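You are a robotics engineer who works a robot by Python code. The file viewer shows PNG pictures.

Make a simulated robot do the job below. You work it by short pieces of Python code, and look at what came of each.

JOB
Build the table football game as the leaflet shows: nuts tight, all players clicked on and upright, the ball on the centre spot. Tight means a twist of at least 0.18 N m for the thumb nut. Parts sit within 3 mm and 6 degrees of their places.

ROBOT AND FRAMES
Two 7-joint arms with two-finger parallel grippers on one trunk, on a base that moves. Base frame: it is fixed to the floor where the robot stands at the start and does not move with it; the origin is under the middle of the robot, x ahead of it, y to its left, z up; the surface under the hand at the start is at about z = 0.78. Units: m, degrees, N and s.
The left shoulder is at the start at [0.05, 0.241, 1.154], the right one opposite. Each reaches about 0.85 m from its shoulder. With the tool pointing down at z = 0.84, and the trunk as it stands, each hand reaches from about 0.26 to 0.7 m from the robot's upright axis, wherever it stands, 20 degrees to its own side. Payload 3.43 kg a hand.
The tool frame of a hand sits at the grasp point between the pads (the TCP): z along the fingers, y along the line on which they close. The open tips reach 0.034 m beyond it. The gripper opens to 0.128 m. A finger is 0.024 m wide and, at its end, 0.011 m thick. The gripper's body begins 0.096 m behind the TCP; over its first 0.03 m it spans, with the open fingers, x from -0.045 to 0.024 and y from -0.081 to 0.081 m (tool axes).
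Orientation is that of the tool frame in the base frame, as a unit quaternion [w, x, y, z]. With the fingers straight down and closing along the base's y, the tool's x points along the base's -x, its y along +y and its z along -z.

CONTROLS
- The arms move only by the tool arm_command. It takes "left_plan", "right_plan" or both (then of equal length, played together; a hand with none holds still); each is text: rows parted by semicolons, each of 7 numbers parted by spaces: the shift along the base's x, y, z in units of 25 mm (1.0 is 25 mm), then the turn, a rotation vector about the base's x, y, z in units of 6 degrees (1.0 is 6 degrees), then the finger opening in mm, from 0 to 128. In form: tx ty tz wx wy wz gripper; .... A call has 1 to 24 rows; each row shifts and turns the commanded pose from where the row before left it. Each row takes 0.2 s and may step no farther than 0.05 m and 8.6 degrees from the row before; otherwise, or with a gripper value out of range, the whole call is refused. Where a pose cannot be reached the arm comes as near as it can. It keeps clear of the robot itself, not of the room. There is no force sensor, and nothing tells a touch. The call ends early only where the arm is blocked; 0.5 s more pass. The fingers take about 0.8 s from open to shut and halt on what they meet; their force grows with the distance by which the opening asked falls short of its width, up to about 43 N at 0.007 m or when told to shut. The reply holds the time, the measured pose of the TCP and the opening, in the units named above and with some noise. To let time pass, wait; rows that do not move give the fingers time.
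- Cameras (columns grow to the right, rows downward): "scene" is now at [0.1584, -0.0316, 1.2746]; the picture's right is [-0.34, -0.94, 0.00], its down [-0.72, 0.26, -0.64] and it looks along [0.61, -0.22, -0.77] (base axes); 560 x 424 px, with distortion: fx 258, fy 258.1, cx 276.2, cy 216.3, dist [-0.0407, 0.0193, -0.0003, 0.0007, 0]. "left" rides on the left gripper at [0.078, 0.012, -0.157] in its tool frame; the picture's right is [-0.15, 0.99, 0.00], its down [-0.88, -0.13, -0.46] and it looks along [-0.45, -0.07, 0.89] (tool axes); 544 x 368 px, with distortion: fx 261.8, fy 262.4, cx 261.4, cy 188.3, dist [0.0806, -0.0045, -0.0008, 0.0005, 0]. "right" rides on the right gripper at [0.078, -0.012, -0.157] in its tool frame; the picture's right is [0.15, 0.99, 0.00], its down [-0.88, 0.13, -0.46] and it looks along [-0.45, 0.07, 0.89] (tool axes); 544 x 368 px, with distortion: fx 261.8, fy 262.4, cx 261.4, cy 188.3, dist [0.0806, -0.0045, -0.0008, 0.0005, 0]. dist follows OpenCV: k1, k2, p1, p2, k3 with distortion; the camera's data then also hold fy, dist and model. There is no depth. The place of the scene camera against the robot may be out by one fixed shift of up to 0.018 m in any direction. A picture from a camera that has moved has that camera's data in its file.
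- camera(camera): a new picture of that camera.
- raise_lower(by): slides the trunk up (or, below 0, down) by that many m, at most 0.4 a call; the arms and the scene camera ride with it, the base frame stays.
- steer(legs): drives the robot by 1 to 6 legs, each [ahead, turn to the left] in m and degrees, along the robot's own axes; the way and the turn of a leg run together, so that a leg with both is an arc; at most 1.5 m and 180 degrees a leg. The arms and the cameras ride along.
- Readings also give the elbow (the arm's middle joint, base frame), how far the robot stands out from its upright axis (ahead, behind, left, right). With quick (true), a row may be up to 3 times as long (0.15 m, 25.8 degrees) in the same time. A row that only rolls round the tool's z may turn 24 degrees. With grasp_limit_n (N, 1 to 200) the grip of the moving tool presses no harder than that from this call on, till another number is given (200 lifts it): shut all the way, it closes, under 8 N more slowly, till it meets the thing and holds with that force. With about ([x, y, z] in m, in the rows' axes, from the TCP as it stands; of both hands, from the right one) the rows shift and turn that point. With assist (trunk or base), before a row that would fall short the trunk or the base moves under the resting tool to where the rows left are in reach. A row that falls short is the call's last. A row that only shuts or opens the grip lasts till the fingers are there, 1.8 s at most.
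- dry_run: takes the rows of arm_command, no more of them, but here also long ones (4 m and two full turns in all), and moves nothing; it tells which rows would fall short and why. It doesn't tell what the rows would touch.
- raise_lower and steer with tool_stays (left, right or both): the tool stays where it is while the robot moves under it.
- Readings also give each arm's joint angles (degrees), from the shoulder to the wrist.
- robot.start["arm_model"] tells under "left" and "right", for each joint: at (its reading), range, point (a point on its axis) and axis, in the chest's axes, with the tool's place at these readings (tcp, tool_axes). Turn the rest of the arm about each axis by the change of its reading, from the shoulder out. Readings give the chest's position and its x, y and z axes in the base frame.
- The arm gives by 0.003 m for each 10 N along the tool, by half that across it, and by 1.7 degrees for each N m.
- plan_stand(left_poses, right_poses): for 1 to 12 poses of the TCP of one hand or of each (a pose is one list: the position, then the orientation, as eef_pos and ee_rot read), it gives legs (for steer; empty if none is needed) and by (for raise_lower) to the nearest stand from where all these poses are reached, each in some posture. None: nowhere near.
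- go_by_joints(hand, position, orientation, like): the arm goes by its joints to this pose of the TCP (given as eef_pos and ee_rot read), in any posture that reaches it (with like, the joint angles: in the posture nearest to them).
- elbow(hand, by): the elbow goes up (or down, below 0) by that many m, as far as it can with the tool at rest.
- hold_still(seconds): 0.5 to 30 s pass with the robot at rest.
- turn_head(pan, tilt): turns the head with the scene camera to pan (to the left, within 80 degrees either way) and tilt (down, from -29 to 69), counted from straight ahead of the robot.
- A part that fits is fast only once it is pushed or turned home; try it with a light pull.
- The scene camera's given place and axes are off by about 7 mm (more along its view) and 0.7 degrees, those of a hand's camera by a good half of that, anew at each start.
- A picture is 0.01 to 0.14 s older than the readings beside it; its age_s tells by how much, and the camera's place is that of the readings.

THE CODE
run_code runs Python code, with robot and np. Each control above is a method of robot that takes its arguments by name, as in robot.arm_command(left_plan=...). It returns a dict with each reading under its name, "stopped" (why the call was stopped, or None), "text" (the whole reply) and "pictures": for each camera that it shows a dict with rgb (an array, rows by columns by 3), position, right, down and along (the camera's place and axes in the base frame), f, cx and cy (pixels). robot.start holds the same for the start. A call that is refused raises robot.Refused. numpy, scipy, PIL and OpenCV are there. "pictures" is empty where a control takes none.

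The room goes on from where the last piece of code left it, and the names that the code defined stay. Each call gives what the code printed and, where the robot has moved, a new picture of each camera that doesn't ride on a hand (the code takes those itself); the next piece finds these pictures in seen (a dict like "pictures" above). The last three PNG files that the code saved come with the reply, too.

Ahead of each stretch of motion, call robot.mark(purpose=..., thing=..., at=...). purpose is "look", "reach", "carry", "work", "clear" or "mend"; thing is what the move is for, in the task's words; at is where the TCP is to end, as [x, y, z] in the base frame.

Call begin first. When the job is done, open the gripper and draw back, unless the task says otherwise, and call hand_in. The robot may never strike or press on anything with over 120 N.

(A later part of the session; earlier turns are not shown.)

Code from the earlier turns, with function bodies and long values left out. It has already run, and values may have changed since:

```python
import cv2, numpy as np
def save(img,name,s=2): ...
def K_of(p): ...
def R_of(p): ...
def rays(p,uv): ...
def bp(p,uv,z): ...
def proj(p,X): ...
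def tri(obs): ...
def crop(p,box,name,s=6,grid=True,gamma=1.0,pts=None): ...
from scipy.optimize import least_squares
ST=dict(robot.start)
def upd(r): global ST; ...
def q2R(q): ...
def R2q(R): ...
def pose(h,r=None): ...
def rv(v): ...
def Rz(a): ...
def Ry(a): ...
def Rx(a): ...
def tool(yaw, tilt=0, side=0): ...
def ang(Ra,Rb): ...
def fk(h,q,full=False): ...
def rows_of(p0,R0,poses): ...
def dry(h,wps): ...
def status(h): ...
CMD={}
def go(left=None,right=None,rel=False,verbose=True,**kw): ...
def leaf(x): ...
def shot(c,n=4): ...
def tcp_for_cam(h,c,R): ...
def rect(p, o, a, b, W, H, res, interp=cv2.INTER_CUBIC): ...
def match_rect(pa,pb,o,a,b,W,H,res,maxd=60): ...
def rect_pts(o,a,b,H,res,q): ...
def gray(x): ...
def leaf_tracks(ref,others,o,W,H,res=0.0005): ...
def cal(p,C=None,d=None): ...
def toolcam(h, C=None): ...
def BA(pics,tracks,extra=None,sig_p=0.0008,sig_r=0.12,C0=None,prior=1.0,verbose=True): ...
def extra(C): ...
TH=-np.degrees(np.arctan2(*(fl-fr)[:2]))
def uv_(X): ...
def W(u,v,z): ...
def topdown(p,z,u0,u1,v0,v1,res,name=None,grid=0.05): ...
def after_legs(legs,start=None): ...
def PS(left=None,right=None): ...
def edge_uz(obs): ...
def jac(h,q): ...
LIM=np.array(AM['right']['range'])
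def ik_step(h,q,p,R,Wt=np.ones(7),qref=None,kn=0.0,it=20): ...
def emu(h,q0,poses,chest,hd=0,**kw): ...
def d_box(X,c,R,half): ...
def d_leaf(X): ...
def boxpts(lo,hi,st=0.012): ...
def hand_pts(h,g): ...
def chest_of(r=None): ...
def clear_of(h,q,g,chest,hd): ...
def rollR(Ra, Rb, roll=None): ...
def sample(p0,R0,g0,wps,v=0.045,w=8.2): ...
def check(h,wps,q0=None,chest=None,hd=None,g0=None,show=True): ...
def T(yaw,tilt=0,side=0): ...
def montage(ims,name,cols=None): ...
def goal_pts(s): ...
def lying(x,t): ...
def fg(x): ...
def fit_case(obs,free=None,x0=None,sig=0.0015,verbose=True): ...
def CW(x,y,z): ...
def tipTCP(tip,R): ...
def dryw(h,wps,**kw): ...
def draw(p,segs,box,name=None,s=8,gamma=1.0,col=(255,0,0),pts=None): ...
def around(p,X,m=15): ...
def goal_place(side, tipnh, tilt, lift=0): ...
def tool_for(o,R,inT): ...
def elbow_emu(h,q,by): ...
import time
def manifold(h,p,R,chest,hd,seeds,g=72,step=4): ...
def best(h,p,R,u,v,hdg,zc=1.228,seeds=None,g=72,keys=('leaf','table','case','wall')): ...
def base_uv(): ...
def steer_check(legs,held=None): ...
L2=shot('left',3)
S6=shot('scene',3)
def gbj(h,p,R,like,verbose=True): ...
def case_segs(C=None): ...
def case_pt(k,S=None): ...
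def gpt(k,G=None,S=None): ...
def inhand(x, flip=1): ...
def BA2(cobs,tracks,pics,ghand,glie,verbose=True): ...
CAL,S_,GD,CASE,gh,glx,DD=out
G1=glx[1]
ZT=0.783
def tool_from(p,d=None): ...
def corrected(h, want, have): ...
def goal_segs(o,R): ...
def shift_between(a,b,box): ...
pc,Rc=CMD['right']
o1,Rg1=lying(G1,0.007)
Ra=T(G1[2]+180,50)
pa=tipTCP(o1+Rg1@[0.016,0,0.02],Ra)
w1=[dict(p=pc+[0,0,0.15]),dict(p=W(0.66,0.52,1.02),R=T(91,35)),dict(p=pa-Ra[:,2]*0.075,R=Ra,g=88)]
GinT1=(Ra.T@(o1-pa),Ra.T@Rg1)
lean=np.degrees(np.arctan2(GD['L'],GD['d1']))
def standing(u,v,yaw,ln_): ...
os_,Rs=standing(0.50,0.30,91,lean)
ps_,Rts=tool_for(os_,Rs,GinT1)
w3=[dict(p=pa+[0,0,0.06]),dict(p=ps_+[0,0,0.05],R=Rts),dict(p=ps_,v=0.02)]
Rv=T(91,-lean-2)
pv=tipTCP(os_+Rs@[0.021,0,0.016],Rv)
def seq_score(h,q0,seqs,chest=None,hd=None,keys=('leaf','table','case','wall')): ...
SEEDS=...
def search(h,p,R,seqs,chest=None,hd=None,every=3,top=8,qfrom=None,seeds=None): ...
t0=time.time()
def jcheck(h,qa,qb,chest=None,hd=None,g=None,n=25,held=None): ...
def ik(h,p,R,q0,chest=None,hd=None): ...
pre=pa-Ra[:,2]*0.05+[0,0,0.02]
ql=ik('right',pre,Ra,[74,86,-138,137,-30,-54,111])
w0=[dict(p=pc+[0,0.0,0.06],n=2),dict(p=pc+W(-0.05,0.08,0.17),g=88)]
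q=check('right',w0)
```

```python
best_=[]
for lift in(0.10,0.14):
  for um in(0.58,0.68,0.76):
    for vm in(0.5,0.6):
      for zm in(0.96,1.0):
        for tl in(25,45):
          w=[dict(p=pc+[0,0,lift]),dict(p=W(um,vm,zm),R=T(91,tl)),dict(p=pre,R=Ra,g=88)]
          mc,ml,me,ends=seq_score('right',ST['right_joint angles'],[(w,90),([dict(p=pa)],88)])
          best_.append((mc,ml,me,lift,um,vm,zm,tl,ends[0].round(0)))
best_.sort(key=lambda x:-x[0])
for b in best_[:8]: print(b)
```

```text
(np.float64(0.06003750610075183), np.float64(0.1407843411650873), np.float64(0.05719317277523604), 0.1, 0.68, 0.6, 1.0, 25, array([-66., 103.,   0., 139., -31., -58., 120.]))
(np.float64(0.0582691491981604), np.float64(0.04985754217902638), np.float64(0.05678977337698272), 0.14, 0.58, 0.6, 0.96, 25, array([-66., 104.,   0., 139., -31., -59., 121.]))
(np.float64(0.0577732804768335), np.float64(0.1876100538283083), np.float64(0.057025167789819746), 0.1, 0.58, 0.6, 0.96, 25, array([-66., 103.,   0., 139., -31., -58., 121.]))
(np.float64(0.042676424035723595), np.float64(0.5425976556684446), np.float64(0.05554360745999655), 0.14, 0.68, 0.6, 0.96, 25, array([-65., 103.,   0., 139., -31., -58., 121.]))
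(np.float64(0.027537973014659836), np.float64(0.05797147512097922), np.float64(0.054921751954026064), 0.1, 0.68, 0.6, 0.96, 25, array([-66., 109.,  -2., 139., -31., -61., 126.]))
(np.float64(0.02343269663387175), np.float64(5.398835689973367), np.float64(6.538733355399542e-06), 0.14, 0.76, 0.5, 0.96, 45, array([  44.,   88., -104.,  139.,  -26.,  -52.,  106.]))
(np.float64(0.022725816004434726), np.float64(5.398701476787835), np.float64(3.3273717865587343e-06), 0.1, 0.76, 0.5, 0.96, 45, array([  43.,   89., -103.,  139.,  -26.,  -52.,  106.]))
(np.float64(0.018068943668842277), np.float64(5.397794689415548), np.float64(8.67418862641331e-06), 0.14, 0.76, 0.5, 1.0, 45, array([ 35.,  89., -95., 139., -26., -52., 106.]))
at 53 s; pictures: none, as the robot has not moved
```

```python
for um,vm,zm in((0.60,0.5,0.97),(0.56,0.5,0.95),(0.54,0.5,0.93)):
    w0=[dict(p=pc+[0,0,0.11]),dict(p=W(0.75,0.47,0.96),R=T(91,42)),dict(p=W(um,vm,zm),R=T(91,48),g=88)]
    q=check('right',w0);jcheck('right',q,ql)
```

```text
right rows 12 max err 0.0000 q end [ 24. 116. -67. 132. -10. -18. 109.] elbow [0.675 0.128 1.343] limit margin [ 90.  18.  20.  12. 150.  79.  62.]
   min clearance {'leaf': '0.073@9', 'table': '0.127@0', 'case': '0.108@0', 'wall': '0.238@0', 'fleaf': '0.121@3', 'ftable': '0.047@0'}
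   joint path {'leaf': '0.039@19', 'table': '0.110@24', 'case': '0.107@9', 'wall': '0.389@19', 'tipcase': '0.064@4', 'tiplow': '0.062@22', 'tipleaf': '0.187@11'} tcp [[0.6, 0.5, 0.97], [0.58, 0.49, 0.93], [0.55, 0.48, 0.9], [0.51, 0.47, 0.88], [0.48, 0.47, 0.88]]
right rows 13 max err 0.0000 q end [ 21. 110. -65. 136.  -8. -28. 105.] elbow [0.686 0.146 1.316] limit margin [ 87.  18.  20.   8. 150.  79.  63.]
   min clearance {'leaf': '0.070@9', 'table': '0.127@0', 'case': '0.108@0', 'wall': '0.238@0', 'fleaf': '0.121@3', 'ftable': '0.046@0'}
   joint path {'leaf': '0.041@20', 'table': '0.110@24', 'case': '0.122@8', 'wall': '0.389@18', 'tipcase': '0.091@3', 'tiplow': '0.062@24', 'tipleaf': '0.192@14'} tcp [[0.56, 0.5, 0.95], [0.55, 0.49, 0.92], [0.53, 0.48, 0.9], [0.5, 0.47, 0.88], [0.48, 0.47, 0.88]]
right rows 13 max err 0.0000 q end [ 22. 104. -68. 137.  -8. -34. 101.] elbow [0.693 0.156 1.286] limit margin [ 88.  18.  20.   7. 150.  79.  63.]
   min clearance {'leaf': '0.070@9', 'table': '0.128@0', 'case': '0.105@9', 'wall': '0.238@0', 'fleaf': '0.121@3', 'ftable': '0.048@0'}
   joint path {'leaf': '0.041@23', 'table': '0.110@24', 'case': '0.129@6', 'wall': '0.389@15', 'tipcase': '0.107@1', 'tiplow': '0.062@24', 'tipleaf': '0.195@24'} tcp [[0.54, 0.5, 0.93], [0.53, 0.49, 0.91], [0.51, 0.48, 0.89], [0.49, 0.47, 0.88], [0.48, 0.47, 0.88]]
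at 53 s; pictures: none, as the robot has not moved
```

```python
w0=[dict(p=pc+[0,0,0.11]),dict(p=W(0.75,0.47,0.96),R=T(91,42)),dict(p=W(0.56,0.5,0.95),R=T(91,48),g=88)]
robot.mark(purpose='reach',thing='goal',at=list(map(float,pa)))
r=go(right=w0,rel=True)
R14=shot('right',4);save(R14['rgb'][::-1,::-1].copy(),'a.png',2.5)
jcheck('right',ST['right_joint angles'],ql)
print(seq_score('right',ST['right_joint angles'],[([dict(p=pre,R=Ra)],88),([dict(p=pa)],88),(w3,72),([dict(p=pv,R=Rv)],90)]))
c=cal(R14);sg=goal_segs(o1,Rg1);draw(c,sg,around(c,sg,30),'b.png',7,gamma=1.6)
```

```text
right p [0.7112 0.2413 0.9504] grip 90.3 q [18.6, 110.9, -63.0, 136.5, -7.8, -27.9, 105.6] elbow [0.689, -0.1319, 1.3197] chest 1.227 | err mm [0.1978 0.3105 0.4   ] deg 0.23 rows 13 t 56.3
   joint path {'leaf': '0.037@23', 'table': '0.105@24', 'case': '0.118@9', 'wall': '0.388@18', 'tipcase': '0.087@3', 'tiplow': '0.057@24', 'tipleaf': '0.191@13'} tcp [[0.56, 0.5, 0.95], [0.56, 0.49, 0.92], [0.53, 0.48, 0.9], [0.5, 0.47, 0.88], [0.48, 0.47, 0.87]]
(np.float64(0.005604035327600246), np.float64(1.9427249962300124), np.float64(7.976991472834447e-06), [array([ 14.4005,  89.2296, -73.9679, 139.707 , -24.9997, -52.418 , 104.8516]), array([ 15.9507,  78.4026, -72.9321, 126.9179, -23.2397, -48.6808, 101.5189]), array([  48.1898,   56.6563,  -80.4623,   88.7905,   95.8136, -109.898 ,   33.0419]), array([ 42.7576,  83.6303, -77.8706, 128.2781,  74.9783, -77.2957,  45.133 ])])
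at 56 s; pictures: scene, a.png, b.png
```

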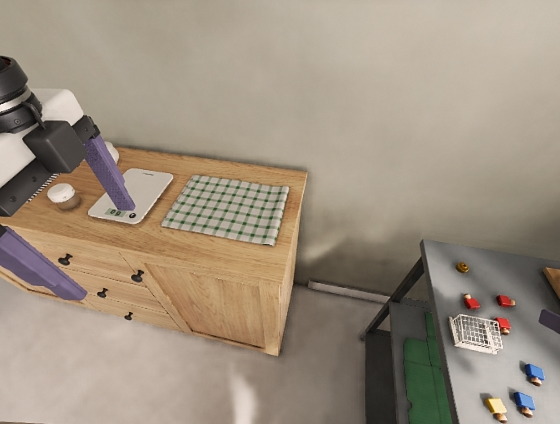

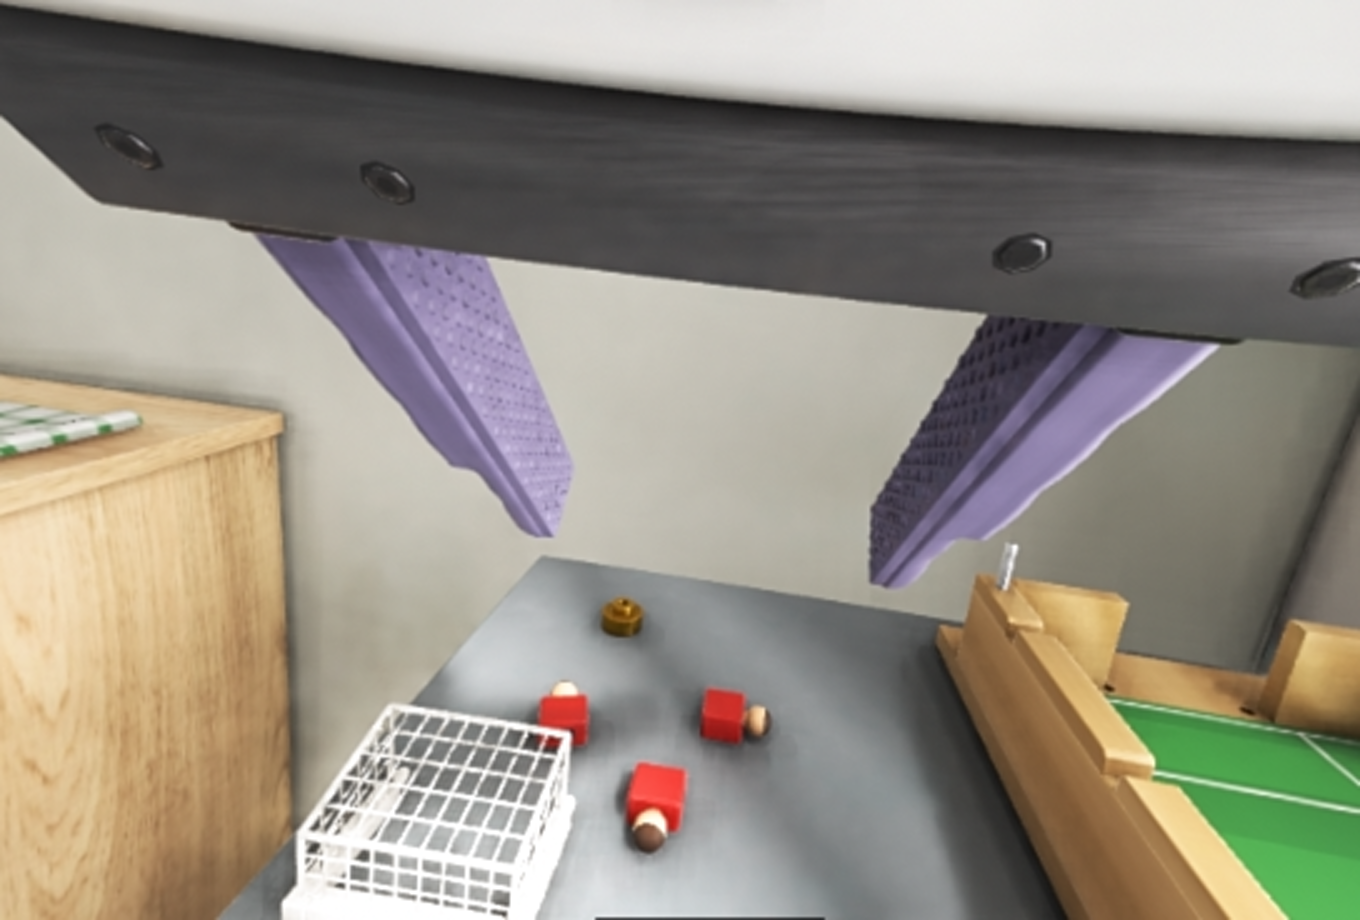

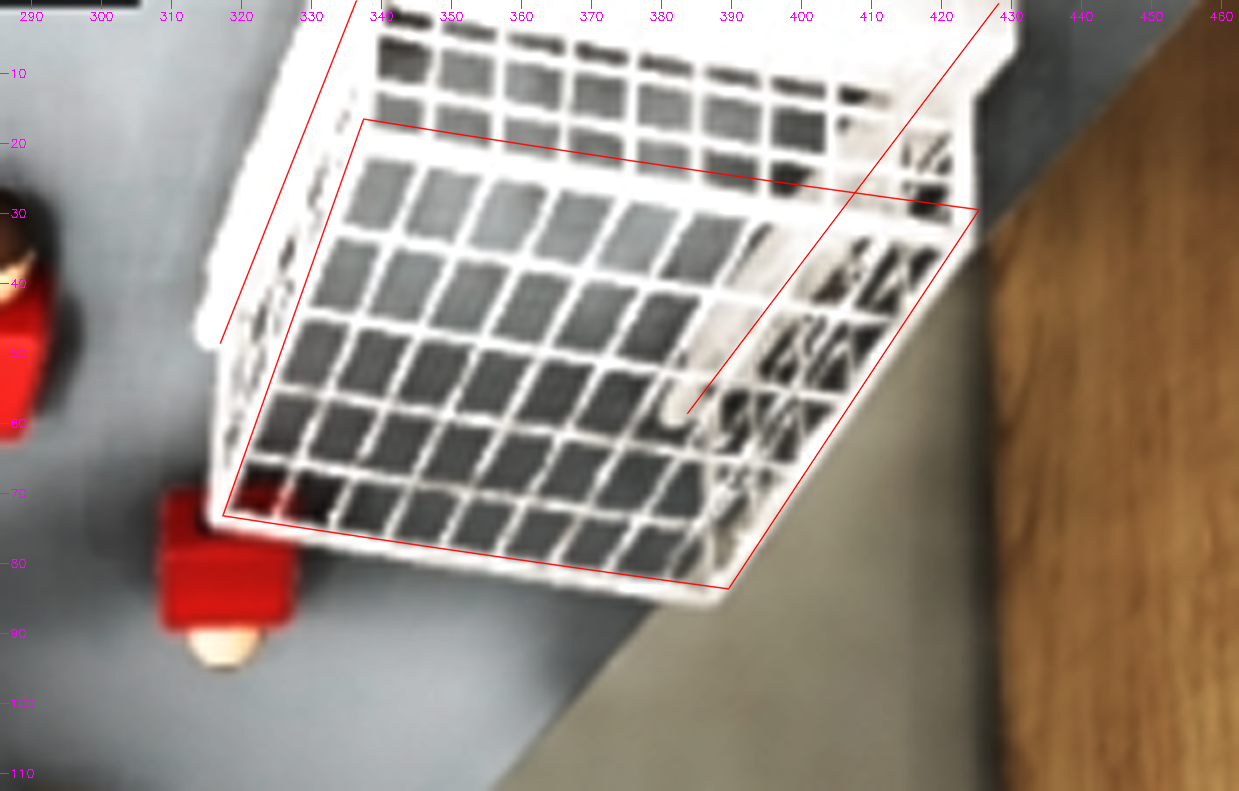

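```python
def fit_lying(p,d,x0):
    c=cal(p)
    def f(x):
        o,R=lying(x,GD['t']);return (proj(c,np.array([o+R@gpt(k) for k in d]))-np.array(list(d.values()))).ravel()
    s=least_squares(f,x0,x_scale=[.001,.001,1]);print(s.x,s.fun.round(1));return s.x
G1=fit_lying(R14,dict(bbF=(316.3,74),bbN=(387.8,85),btF=(336,19.3),btN=(424,33),pinF=(315.3,48.3),pinN=(382,59.5)),G1)
o1,Rg1=lying(G1,0.007);Ra=T(G1[2]+180,50);pa=tipTCP(o1+Rg1@[0.016,0,0.02],Ra);GinT1=(Ra.T@(o1-pa),Ra.T@Rg1)
pre=pa-Ra[:,2]*0.05+[0,0,0.02];ql=ik('right',pre,Ra,ql);jcheck('right',ST['right_joint angles'],ql)
r=gbj('right',pre,Ra,ql)
print(seq_score('right',ST['right_joint angles'],[([dict(p=pa)],88),(w3,72),([dict(p=pv,R=Rv)],90)])[:3])
r=go(right=[dict(p=pa,g=88,v=0.025)],rel=True)
R15=shot('right',3);c=cal(R15);sg=goal_segs(o1,Rg1);draw(c,sg,around(c,sg,50),'b.png',6,gamma=1.6)
```

```text
[  0.4755   0.5541 -89.6431] [ 0.   0.2 -0.2  0.1  0.7 -1.  -0.8 -1.   0.6  1.4 -0.2  0.7]
   joint path {'leaf': '0.039@23', 'table': '0.110@24', 'case': '0.120@8', 'wall': '0.388@18', 'tipcase': '0.088@3', 'tiplow': '0.062@23', 'tipleaf': '0.191@13'} tcp [[0.56, 0.5, 0.95], [0.55, 0.49, 0.92], [0.53, 0.48, 0.9], [0.5, 0.47, 0.88], [0.48, 0.47, 0.88]]
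None right p [0.6222 0.2464 0.876 ] grip 89.7 q [58.2, 87.8, -118.2, 138.7, -25.1, -53.4, 106.4] elbow [0.717, -0.0989, 1.2093] chest 1.232 | err mm [ 0.2828  0.4428 -0.4942] deg 0.23 t 59.3
(np.float64(0.03432785409140586), np.float64(5.596871494759654), np.float64(8.108212350175046e-06))
right p [0.6364 0.282  0.8236] grip 89.2 q [55.5, 76.6, -116.4, 125.8, -25.8, -52.6, 112.5] elbow [0.7239, -0.0498, 1.1745] chest 1.232 | err mm [-0.2857  0.7023 -0.7548] deg 0.23 rows 4 t 61.8
at 62 s; pictures: scene, b.png
```

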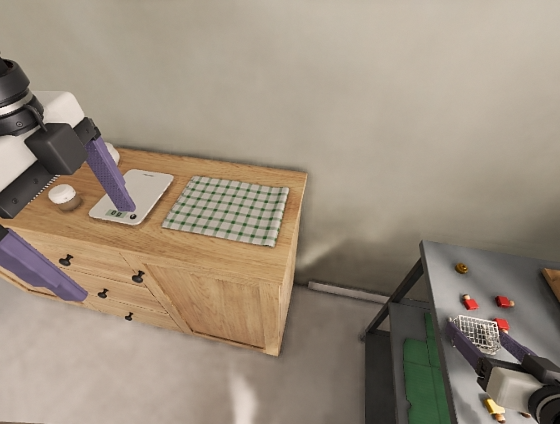

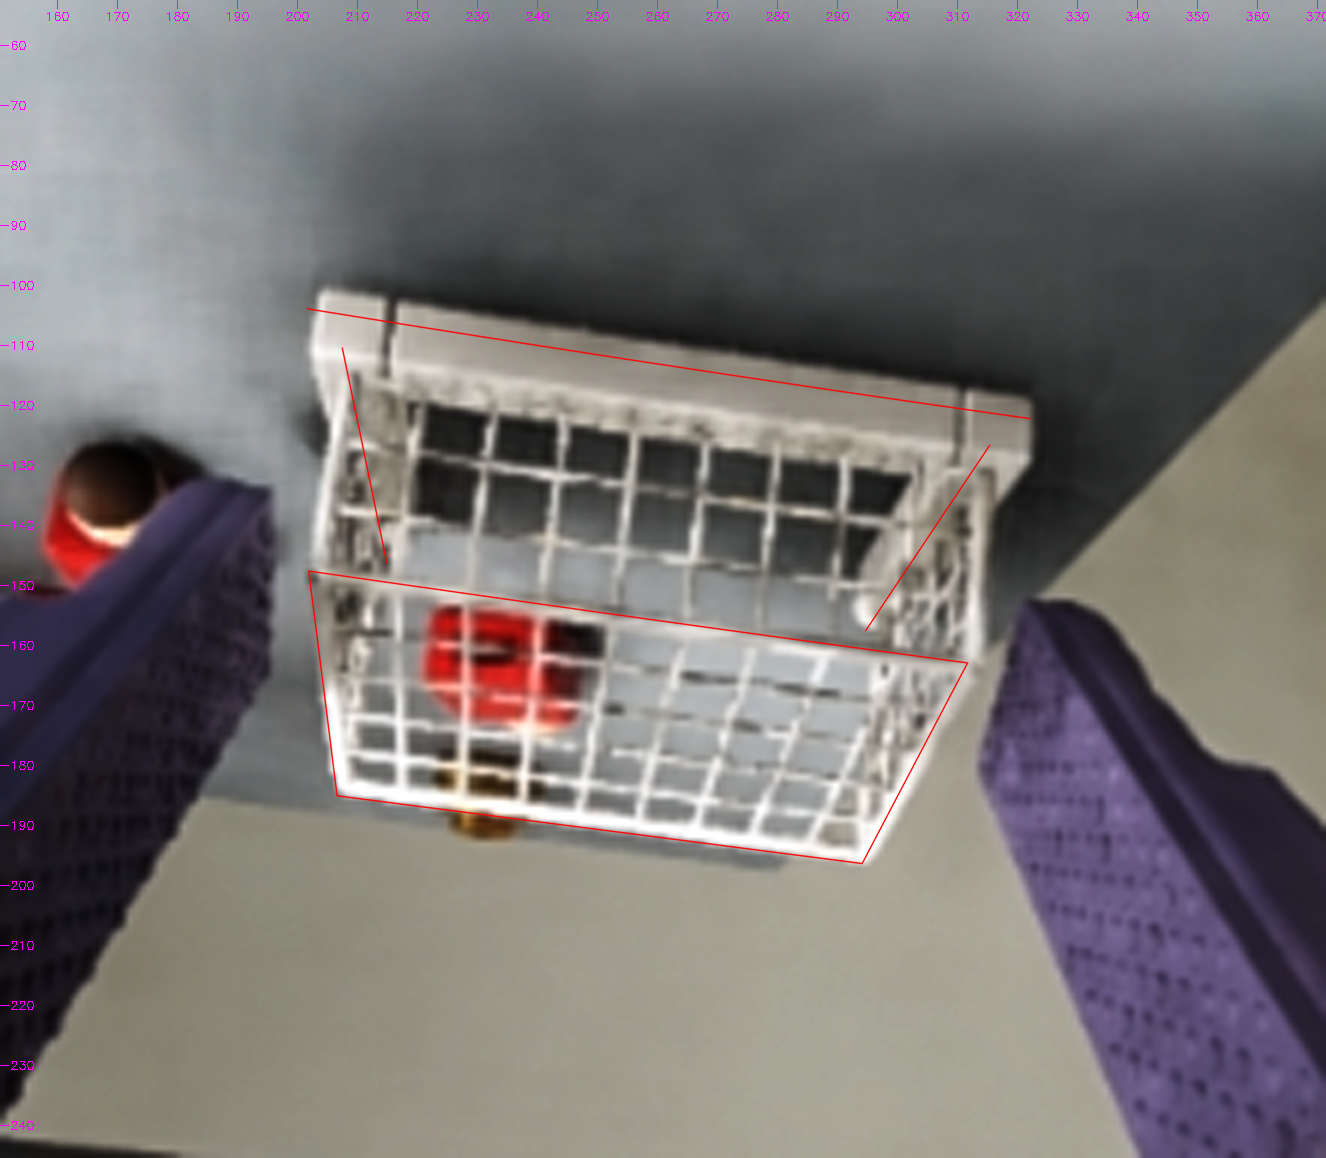

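```python
r=go(right=[dict(g=0,n=1,gnow=True)],rel=True,grasp_limit_n=18)
os_,Rs=standing(0.50,0.305,91,lean);ps_,Rts=tool_for(os_,Rs,GinT1)
w3=[dict(p=pa+[0,0,0.06]),dict(p=ps_+[0,0,0.05],R=Rts),dict(p=ps_,v=0.02)]
q=check('right',w3,g0=72);dryw('right',w3)
held=boxpts([-.004,-.04,-.009],[.037,.04,.052])@GinT1[1].T+GinT1[0]
ps=sample(*CMD['right'],0,w3);print([ (round(float(uv_(p)[1]),2),round(float((held@R.T+p)[:,2].min()-ZT),3)) for p,R,g in ps])
```

```text
right p [0.6366 0.2821 0.8236] grip 71.8 q [55.5, 76.6, -116.4, 125.8, -25.8, -52.6, 112.5] elbow [0.7239, -0.0498, 1.1745] chest 1.232 | err mm [-0.0857  0.8023 -0.7548] deg 0.23 rows 1 t 63.3
right rows 18 max err 0.0000 q end [  69.   54. -110.   87.  107.  -98.   30.] elbow [0.628 0.35  1.155] limit margin [90. 59. 31.  6. 56. 13. 63.]
   min clearance {'leaf': '0.038@0', 'table': '0.066@17', 'case': '0.122@17', 'wall': '0.375@17', 'fleaf': '0.127@17', 'ftable': '0.015@17'}
dry: every row is in reach
[(0.51, 0.021), (0.5, 0.048), (0.5, 0.051), (0.48, 0.044), (0.47, 0.039), (0.46, 0.034), (0.45, 0.031), (0.44, 0.029), (0.42, 0.029), (0.41, 0.029), (0.4, 0.032), (0.39, 0.035), (0.38, 0.04), (0.36, 0.04), (0.36, 0.035), (0.35, 0.019), (0.35, 0.002), (0.35, -0.008)]
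at 63 s; pictures: scene
```

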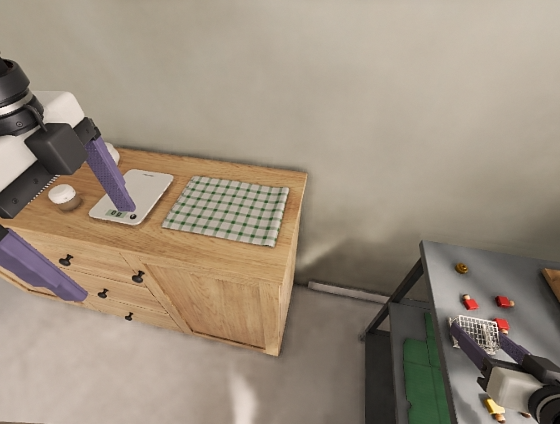

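```python
w3=[dict(p=pa+[0,0,0.065]),dict(p=ps_+[0,0,0.055],R=Rts),dict(p=ps_,v=0.02)]
robot.mark(purpose='carry',thing='goal',at=list(map(float,ps_)))
r=go(right=w3,rel=True)
R16=shot('right',3)
r=go(right=[dict(g=90,n=1,gnow=True)],rel=True)
Rv=T(91,-lean-2);pv=tipTCP(os_+Rs@[0.021,0,0.016],Rv)
check('right',[dict(p=pv,R=Rv)])
R17=shot('right',3)
ims=[]
for p in(R16,R17):
    c=cal(p);sg=goal_segs(os_,Rs);ims.append(draw(c,sg,(180,80,340,220),None,5,gamma=1.6))
montage(ims,'a.png')
```

```text
right p [0.5995 0.1323 0.8263] grip 71.8 q [68.3, 54.7, -109.4, 86.9, 106.9, -98.3, 29.8] elbow [0.7183, 0.0757, 1.153] chest 1.232 | err mm [ 1.3513  1.1587 -1.6839] deg 0.31 rows 18 t 67.3
right p [0.5995 0.1322 0.8263] grip 90.2 q [68.3, 54.8, -109.4, 86.9, 106.8, -98.3, 29.8] elbow [0.7183, 0.0757, 1.153] chest 1.232 | err mm [ 1.3513  1.0587 -1.6839] deg 0.31 rows 1 t 68.0
right rows 6 max err 0.0000 q end [  72.   82. -109.  127.   77.  -74.   46.] elbow [0.692 0.226 1.207] limit margin [ 97.  65.  38.  17.  59.  20. 126.]
   min clearance {'leaf': '0.081@5', 'table': '0.072@0', 'case': '0.122@0', 'wall': '0.386@0', 'fleaf': '0.124@3', 'ftable': '0.013@1'}
at 68 s; pictures: scene, a.png
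```

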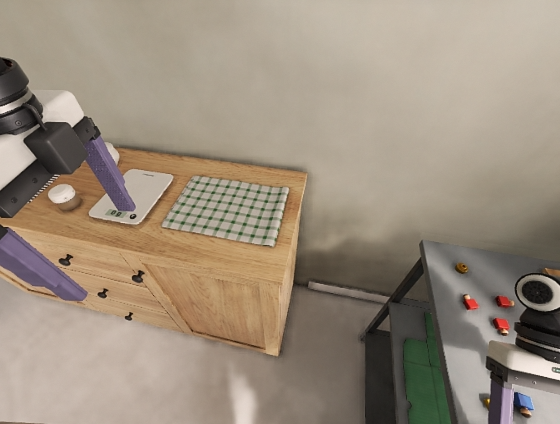

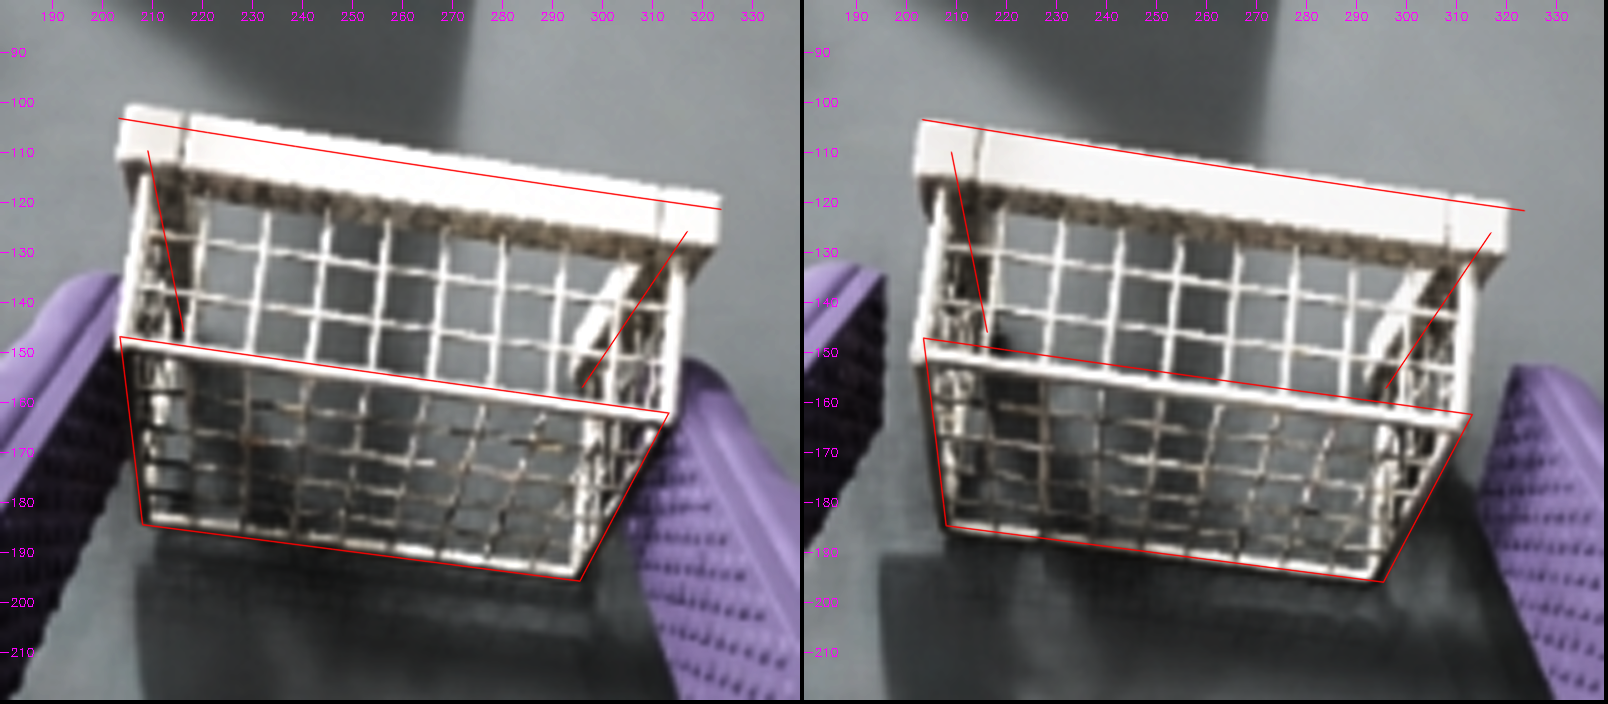

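```python
robot.mark(purpose='reach',thing='goal',at=list(map(float,pv)))
r=go(right=[dict(p=pv+[0,0,-0.001],R=Rv)],rel=True)
R18=shot('right',3);c=cal(R18);draw(c,goal_segs(os_,Rs),(170,60,350,220),'a.png',6,gamma=1.6)
S7=shot('scene',4);L3=shot('left',3)
crop(S7,(230,150,330,380),'b.png',4);crop(S6,(150,160,260,380),'c.png',4)
```

```text
right p [0.5935 0.117  0.8353] grip 90.2 q [70.2, 82.7, -107.1, 126.9, 76.1, -73.6, 45.2] elbow [0.725, -0.0659, 1.2072] chest 1.232 | err mm [ 0.7144 -0.8915  0.7898] deg 0.38 rows 6 t 69.6
at 70 s; pictures: scene, a.png, b.png, c.png
```

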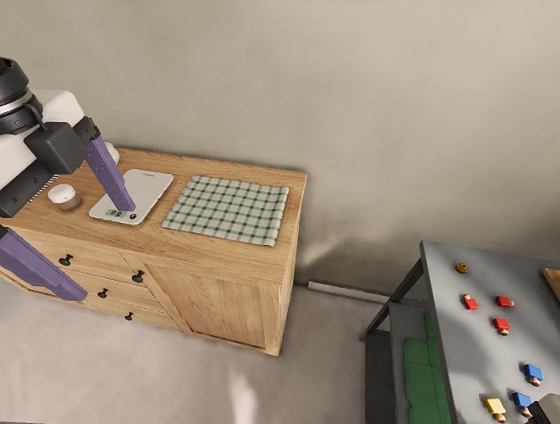

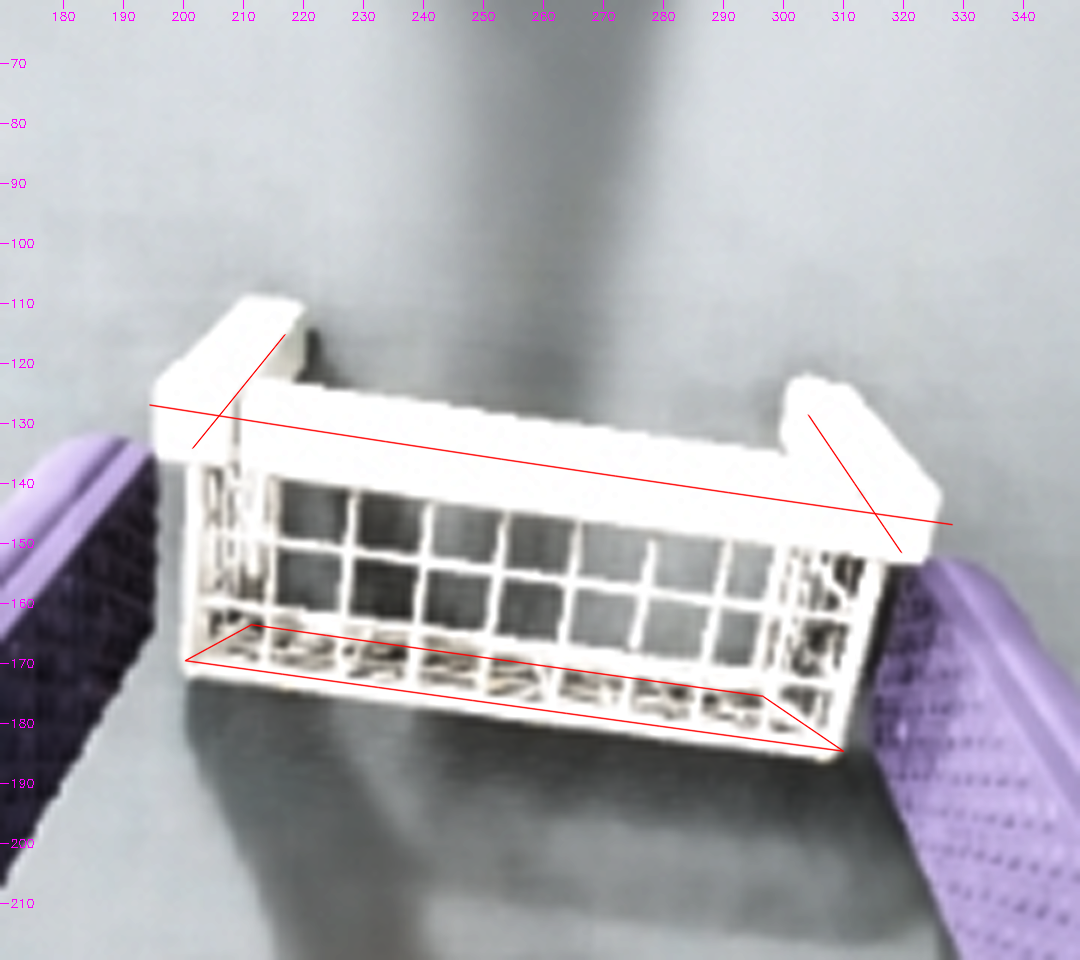

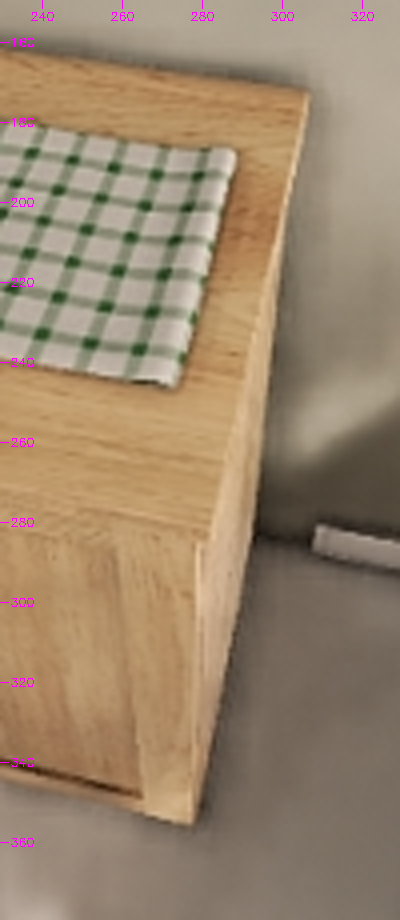

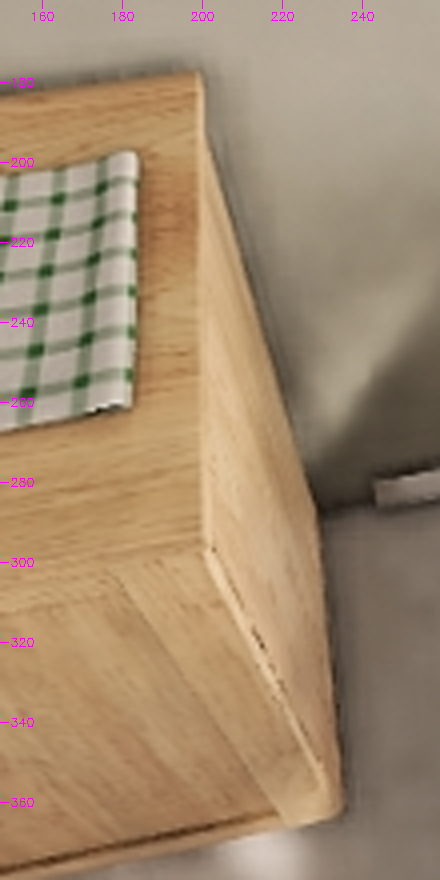

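```python
cS7,cS6,cL2=cal(S7),cal(S6),cal(L2)
print('cab top corner',uv_(tri([(cS7,(281,281)),(cS6,(201.5,295)),(cL2,(305,131))])[0]),'bottom',uv_(bp(cS7,(277.5,355.5),0)))
r=go(right=[dict(g=0,n=1,gnow=True)],rel=True,grasp_limit_n=20)
pc,Rc=CMD['right']
og,Rgo=goal_place(1,None,None);GinT=(Rc.T@(os_-pc),Rc.T@Rs);Pp,Rp_=tool_for(og,Rgo,GinT);print(uv_(Pp))
wl=[dict(p=pc+[0,0,0.05]),dict(p=W(0.60,0.36,0.95),R=T(92,-5))]
q=check('right',wl,g0=72)
for vv in(0.30,0.34,0.38):
    ch=W(0.148,vv,1.23);q2=check('right',[dict(p=Pp+[0,0,0.085],R=Rp_),dict(p=Pp)],q0=q,chest=ch,g0=72)
```

```text
cab top corner [0.0699 0.5614 0.7866] bottom [0.0599 0.5867 0.    ]
right p [0.5937 0.1175 0.8351] grip 71.9 q [70.3, 82.3, -107.0, 126.4, 76.6, -73.9, 45.2] elbow [0.7267, -0.0625, 1.2041] chest 1.232 | err mm [ 0.9144 -0.3915  0.5898] deg 0.34 rows 1 t 71.2
[0.8116 0.7219 0.845 ]
right rows 5 max err 0.0000 q end [ 83. 107. -94. 128.  86. -85.  20.] elbow [0.69  0.099 1.239] limit margin [ 87.  40.  42.  12.  78.  30. 128.]
   min clearance {'leaf': '0.085@3', 'table': '0.155@0', 'case': '0.145@0', 'wall': '0.389@1', 'fleaf': '0.127@0', 'ftable': '0.039@0'}
right rows 10 max err 0.0000 q end [ 71.  66. -96.  40. 102. -71. -29.] elbow [0.663 0.489 1.181] limit margin [ 86.  42.  51.  20.  62.  30. 143.]
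   min clearance {'leaf': '0.147@0', 'table': '0.156@9', 'case': '0.068@9', 'wall': '0.190@9', 'fleaf': '0.330@0', 'ftable': '0.028@9'}
right rows 9 max err 0.0000 q end [  73.   75. -100.   54.  102.  -68.  -25.] elbow [0.683 0.484 1.198] limit margin [ 86.  41.  47.  20.  62.  31. 147.]
   min clearance {'leaf': '0.165@0', 'table': '0.156@8', 'case': '0.068@8', 'wall': '0.190@8', 'fleaf': '0.369@0', 'ftable': '0.028@8'}
right rows 9 max err 0.0000 q end [  75.   83. -103.   64.  101.  -66.  -23.] elbow [0.694 0.485 1.21 ] limit margin [ 86.  41.  44.  20.  63.  31. 149.]
   min clearance {'leaf': '0.187@0', 'table': '0.156@8', 'case': '0.068@8', 'wall': '0.190@8', 'fleaf': '0.406@0', 'ftable': '0.028@8'}
at 71 s; pictures: scene
```

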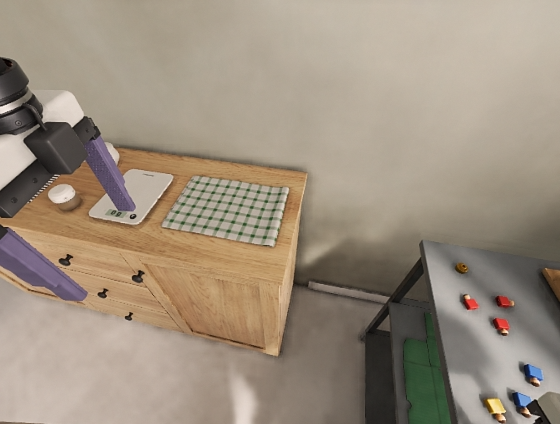

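```python
def drive(v,u=None,verbose=True):
    # along the lane to v; keeps the heading parallel to the table
    u0,v0,h0=base_uv();d=v-v0;legs=[[float(d),0.0]]
    if abs(h0-90)>0.7 and abs(d)>0.08: legs=[[float(d),float(90-h0)]]
    r=upd(robot.steer(legs=legs))
    for h in('left','right'): CMD.pop(h,None)
    if verbose: print('drive',r['stopped'],np.round(base_uv(),4),'t',r['t'])
    return r
robot.mark(purpose='carry',thing='goal',at=list(map(float,Pp)))
r=go(right=wl,rel=True)
r=drive(0.32)
w=[dict(p=Pp+[0,0,0.085],R=Rp_)];check('right',w+[dict(p=Pp)],g0=72)
r=go(right=w)
R19=shot('right',4);c=cal(R19);t=tool_from(R19);hp=[CW(*case_pt(k)) for k in('hole_FL','hole_BL')]
draw(c,case_segs(),(100,30,440,240),'a.png',4,pts=hp);crop(R19,(185,85,335,205),'b.png',9,gamma=2)
```

```text
right p [0.6927 0.0953 0.9499] grip 71.9 q [81.0, 107.4, -92.1, 128.4, 87.1, -84.6, 19.2] elbow [0.6726, -0.18, 1.2403] chest 1.229 | err mm [-0.3278 -1.201  -0.1   ] deg 0.15 rows 5 t 72.8
drive stopped in leg 1: the robot was blocked (the scanner: something stands in the base's way); the commanded pose is now the measured one [ 0.1457  0.303  90.1073] t 78.9
right rows 10 max err 0.0000 q end [ 70.  66. -93.  40. 101. -72. -29.] elbow [0.662 0.488 1.179] limit margin [ 88.  41.  54.  20.  63.  31. 143.]
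   min clearance {'leaf': '0.148@0', 'table': '0.156@9', 'case': '0.068@9', 'wall': '0.190@9', 'fleaf': '0.331@0', 'ftable': '0.028@9'}
right p [1.0277 0.3465 0.9319] grip 71.9 q [81.5, 72.6, -90.8, 50.0, 93.1, -83.3, -24.7] elbow [0.8037, 0.1594, 1.2117] chest 1.228 | err mm [-1.7285 -0.2588  1.8912] deg 0.24 rows 8 t 80.9
at 81 s; pictures: scene, a.png, b.png
```

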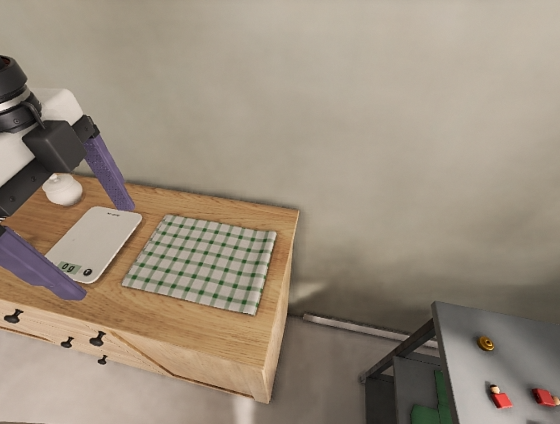

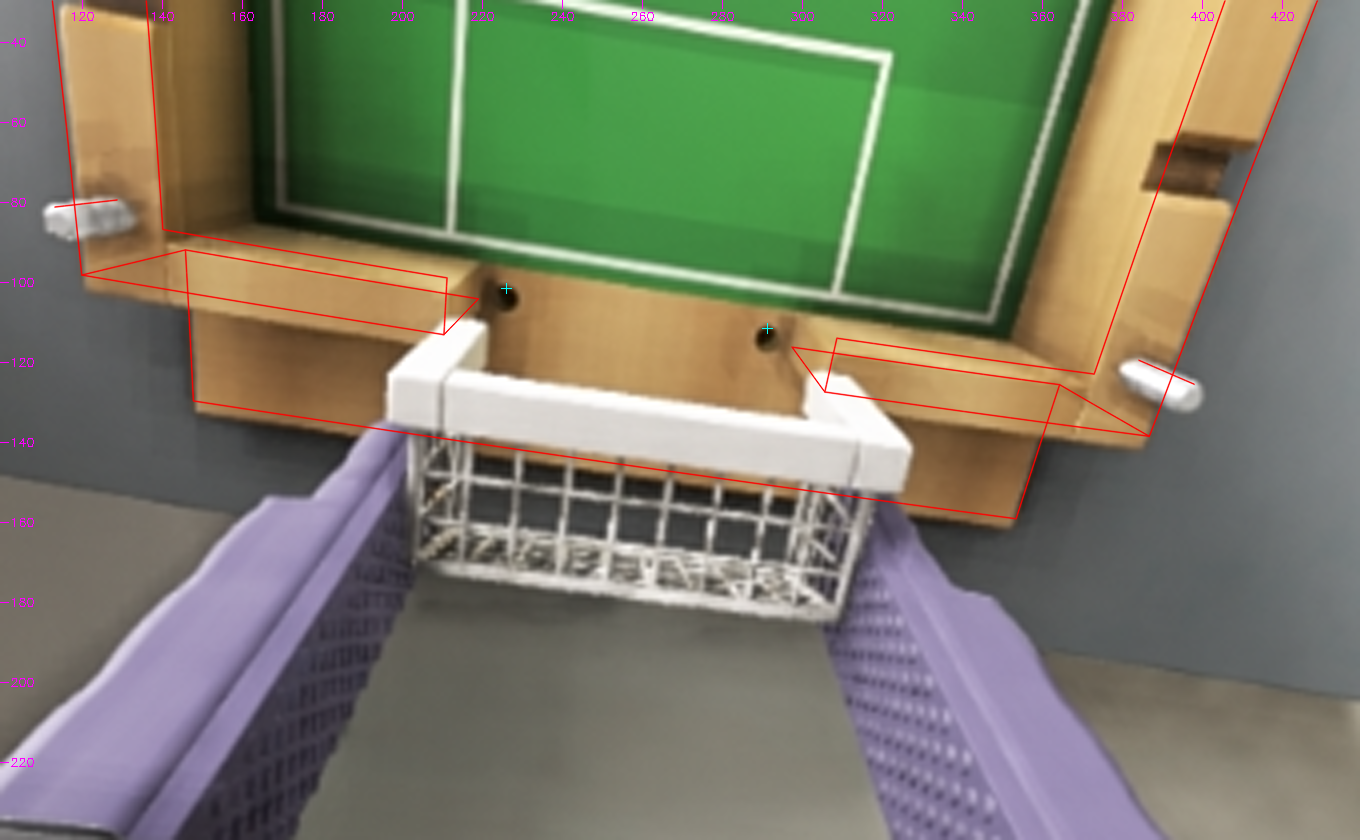

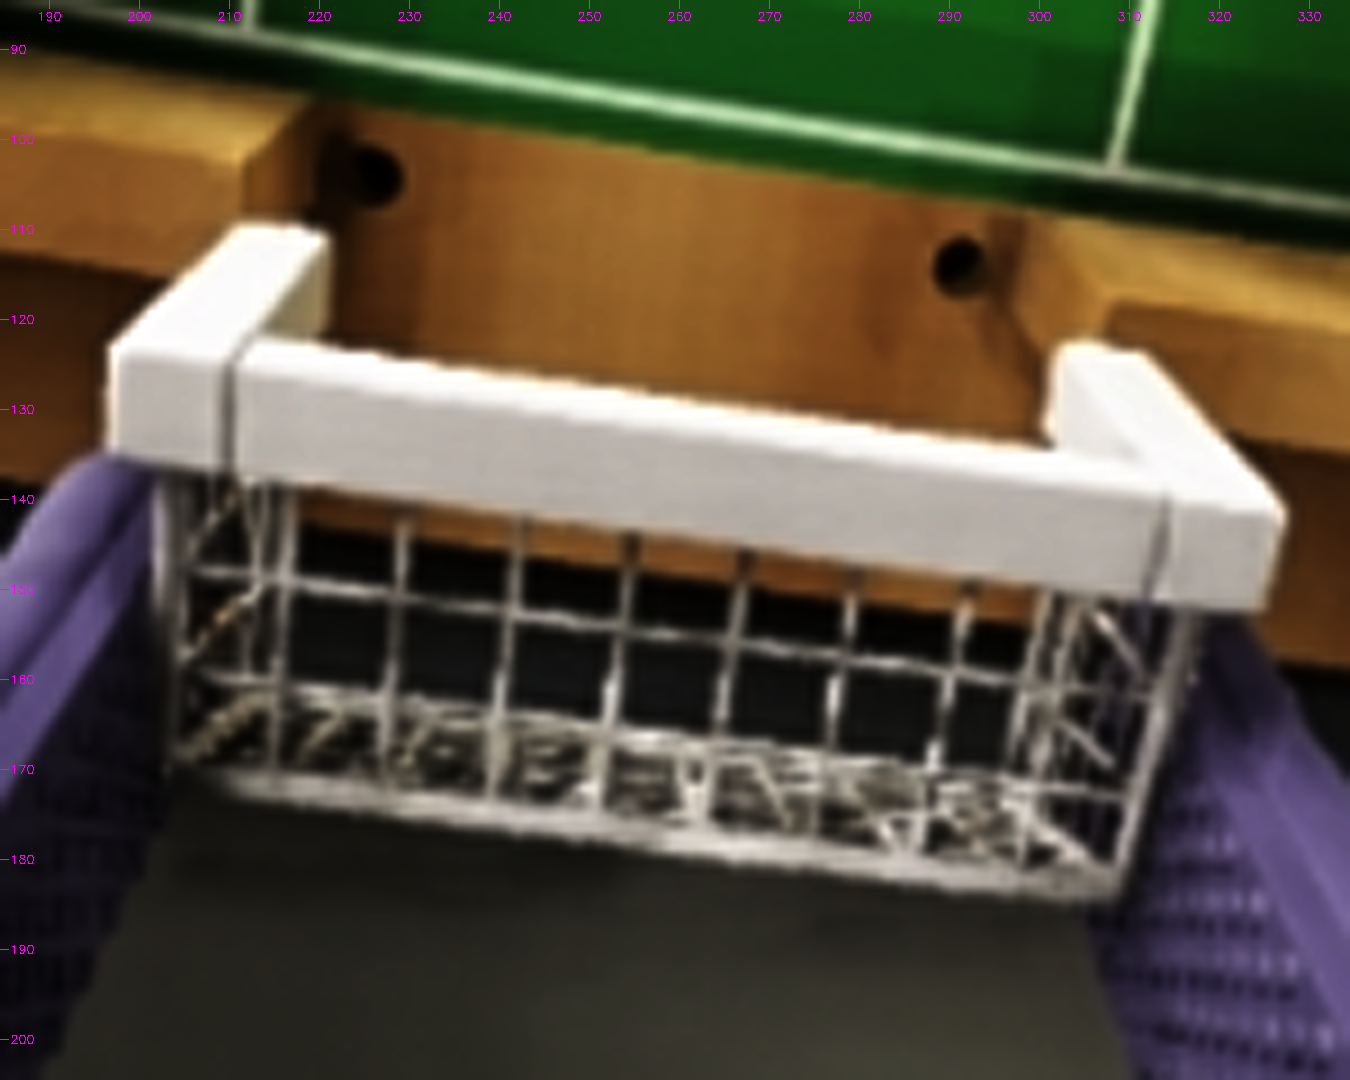

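```python
crop(R19,(100,0,235,140),'a.png',8,gamma=.8);crop(R19,(295,30,430,170),'b.png',8,gamma=.8);crop(R16,(195,92,335,205),'c.png',9,gamma=2)
```

```text
at 81 s; pictures: a.png, b.png, c.png
```

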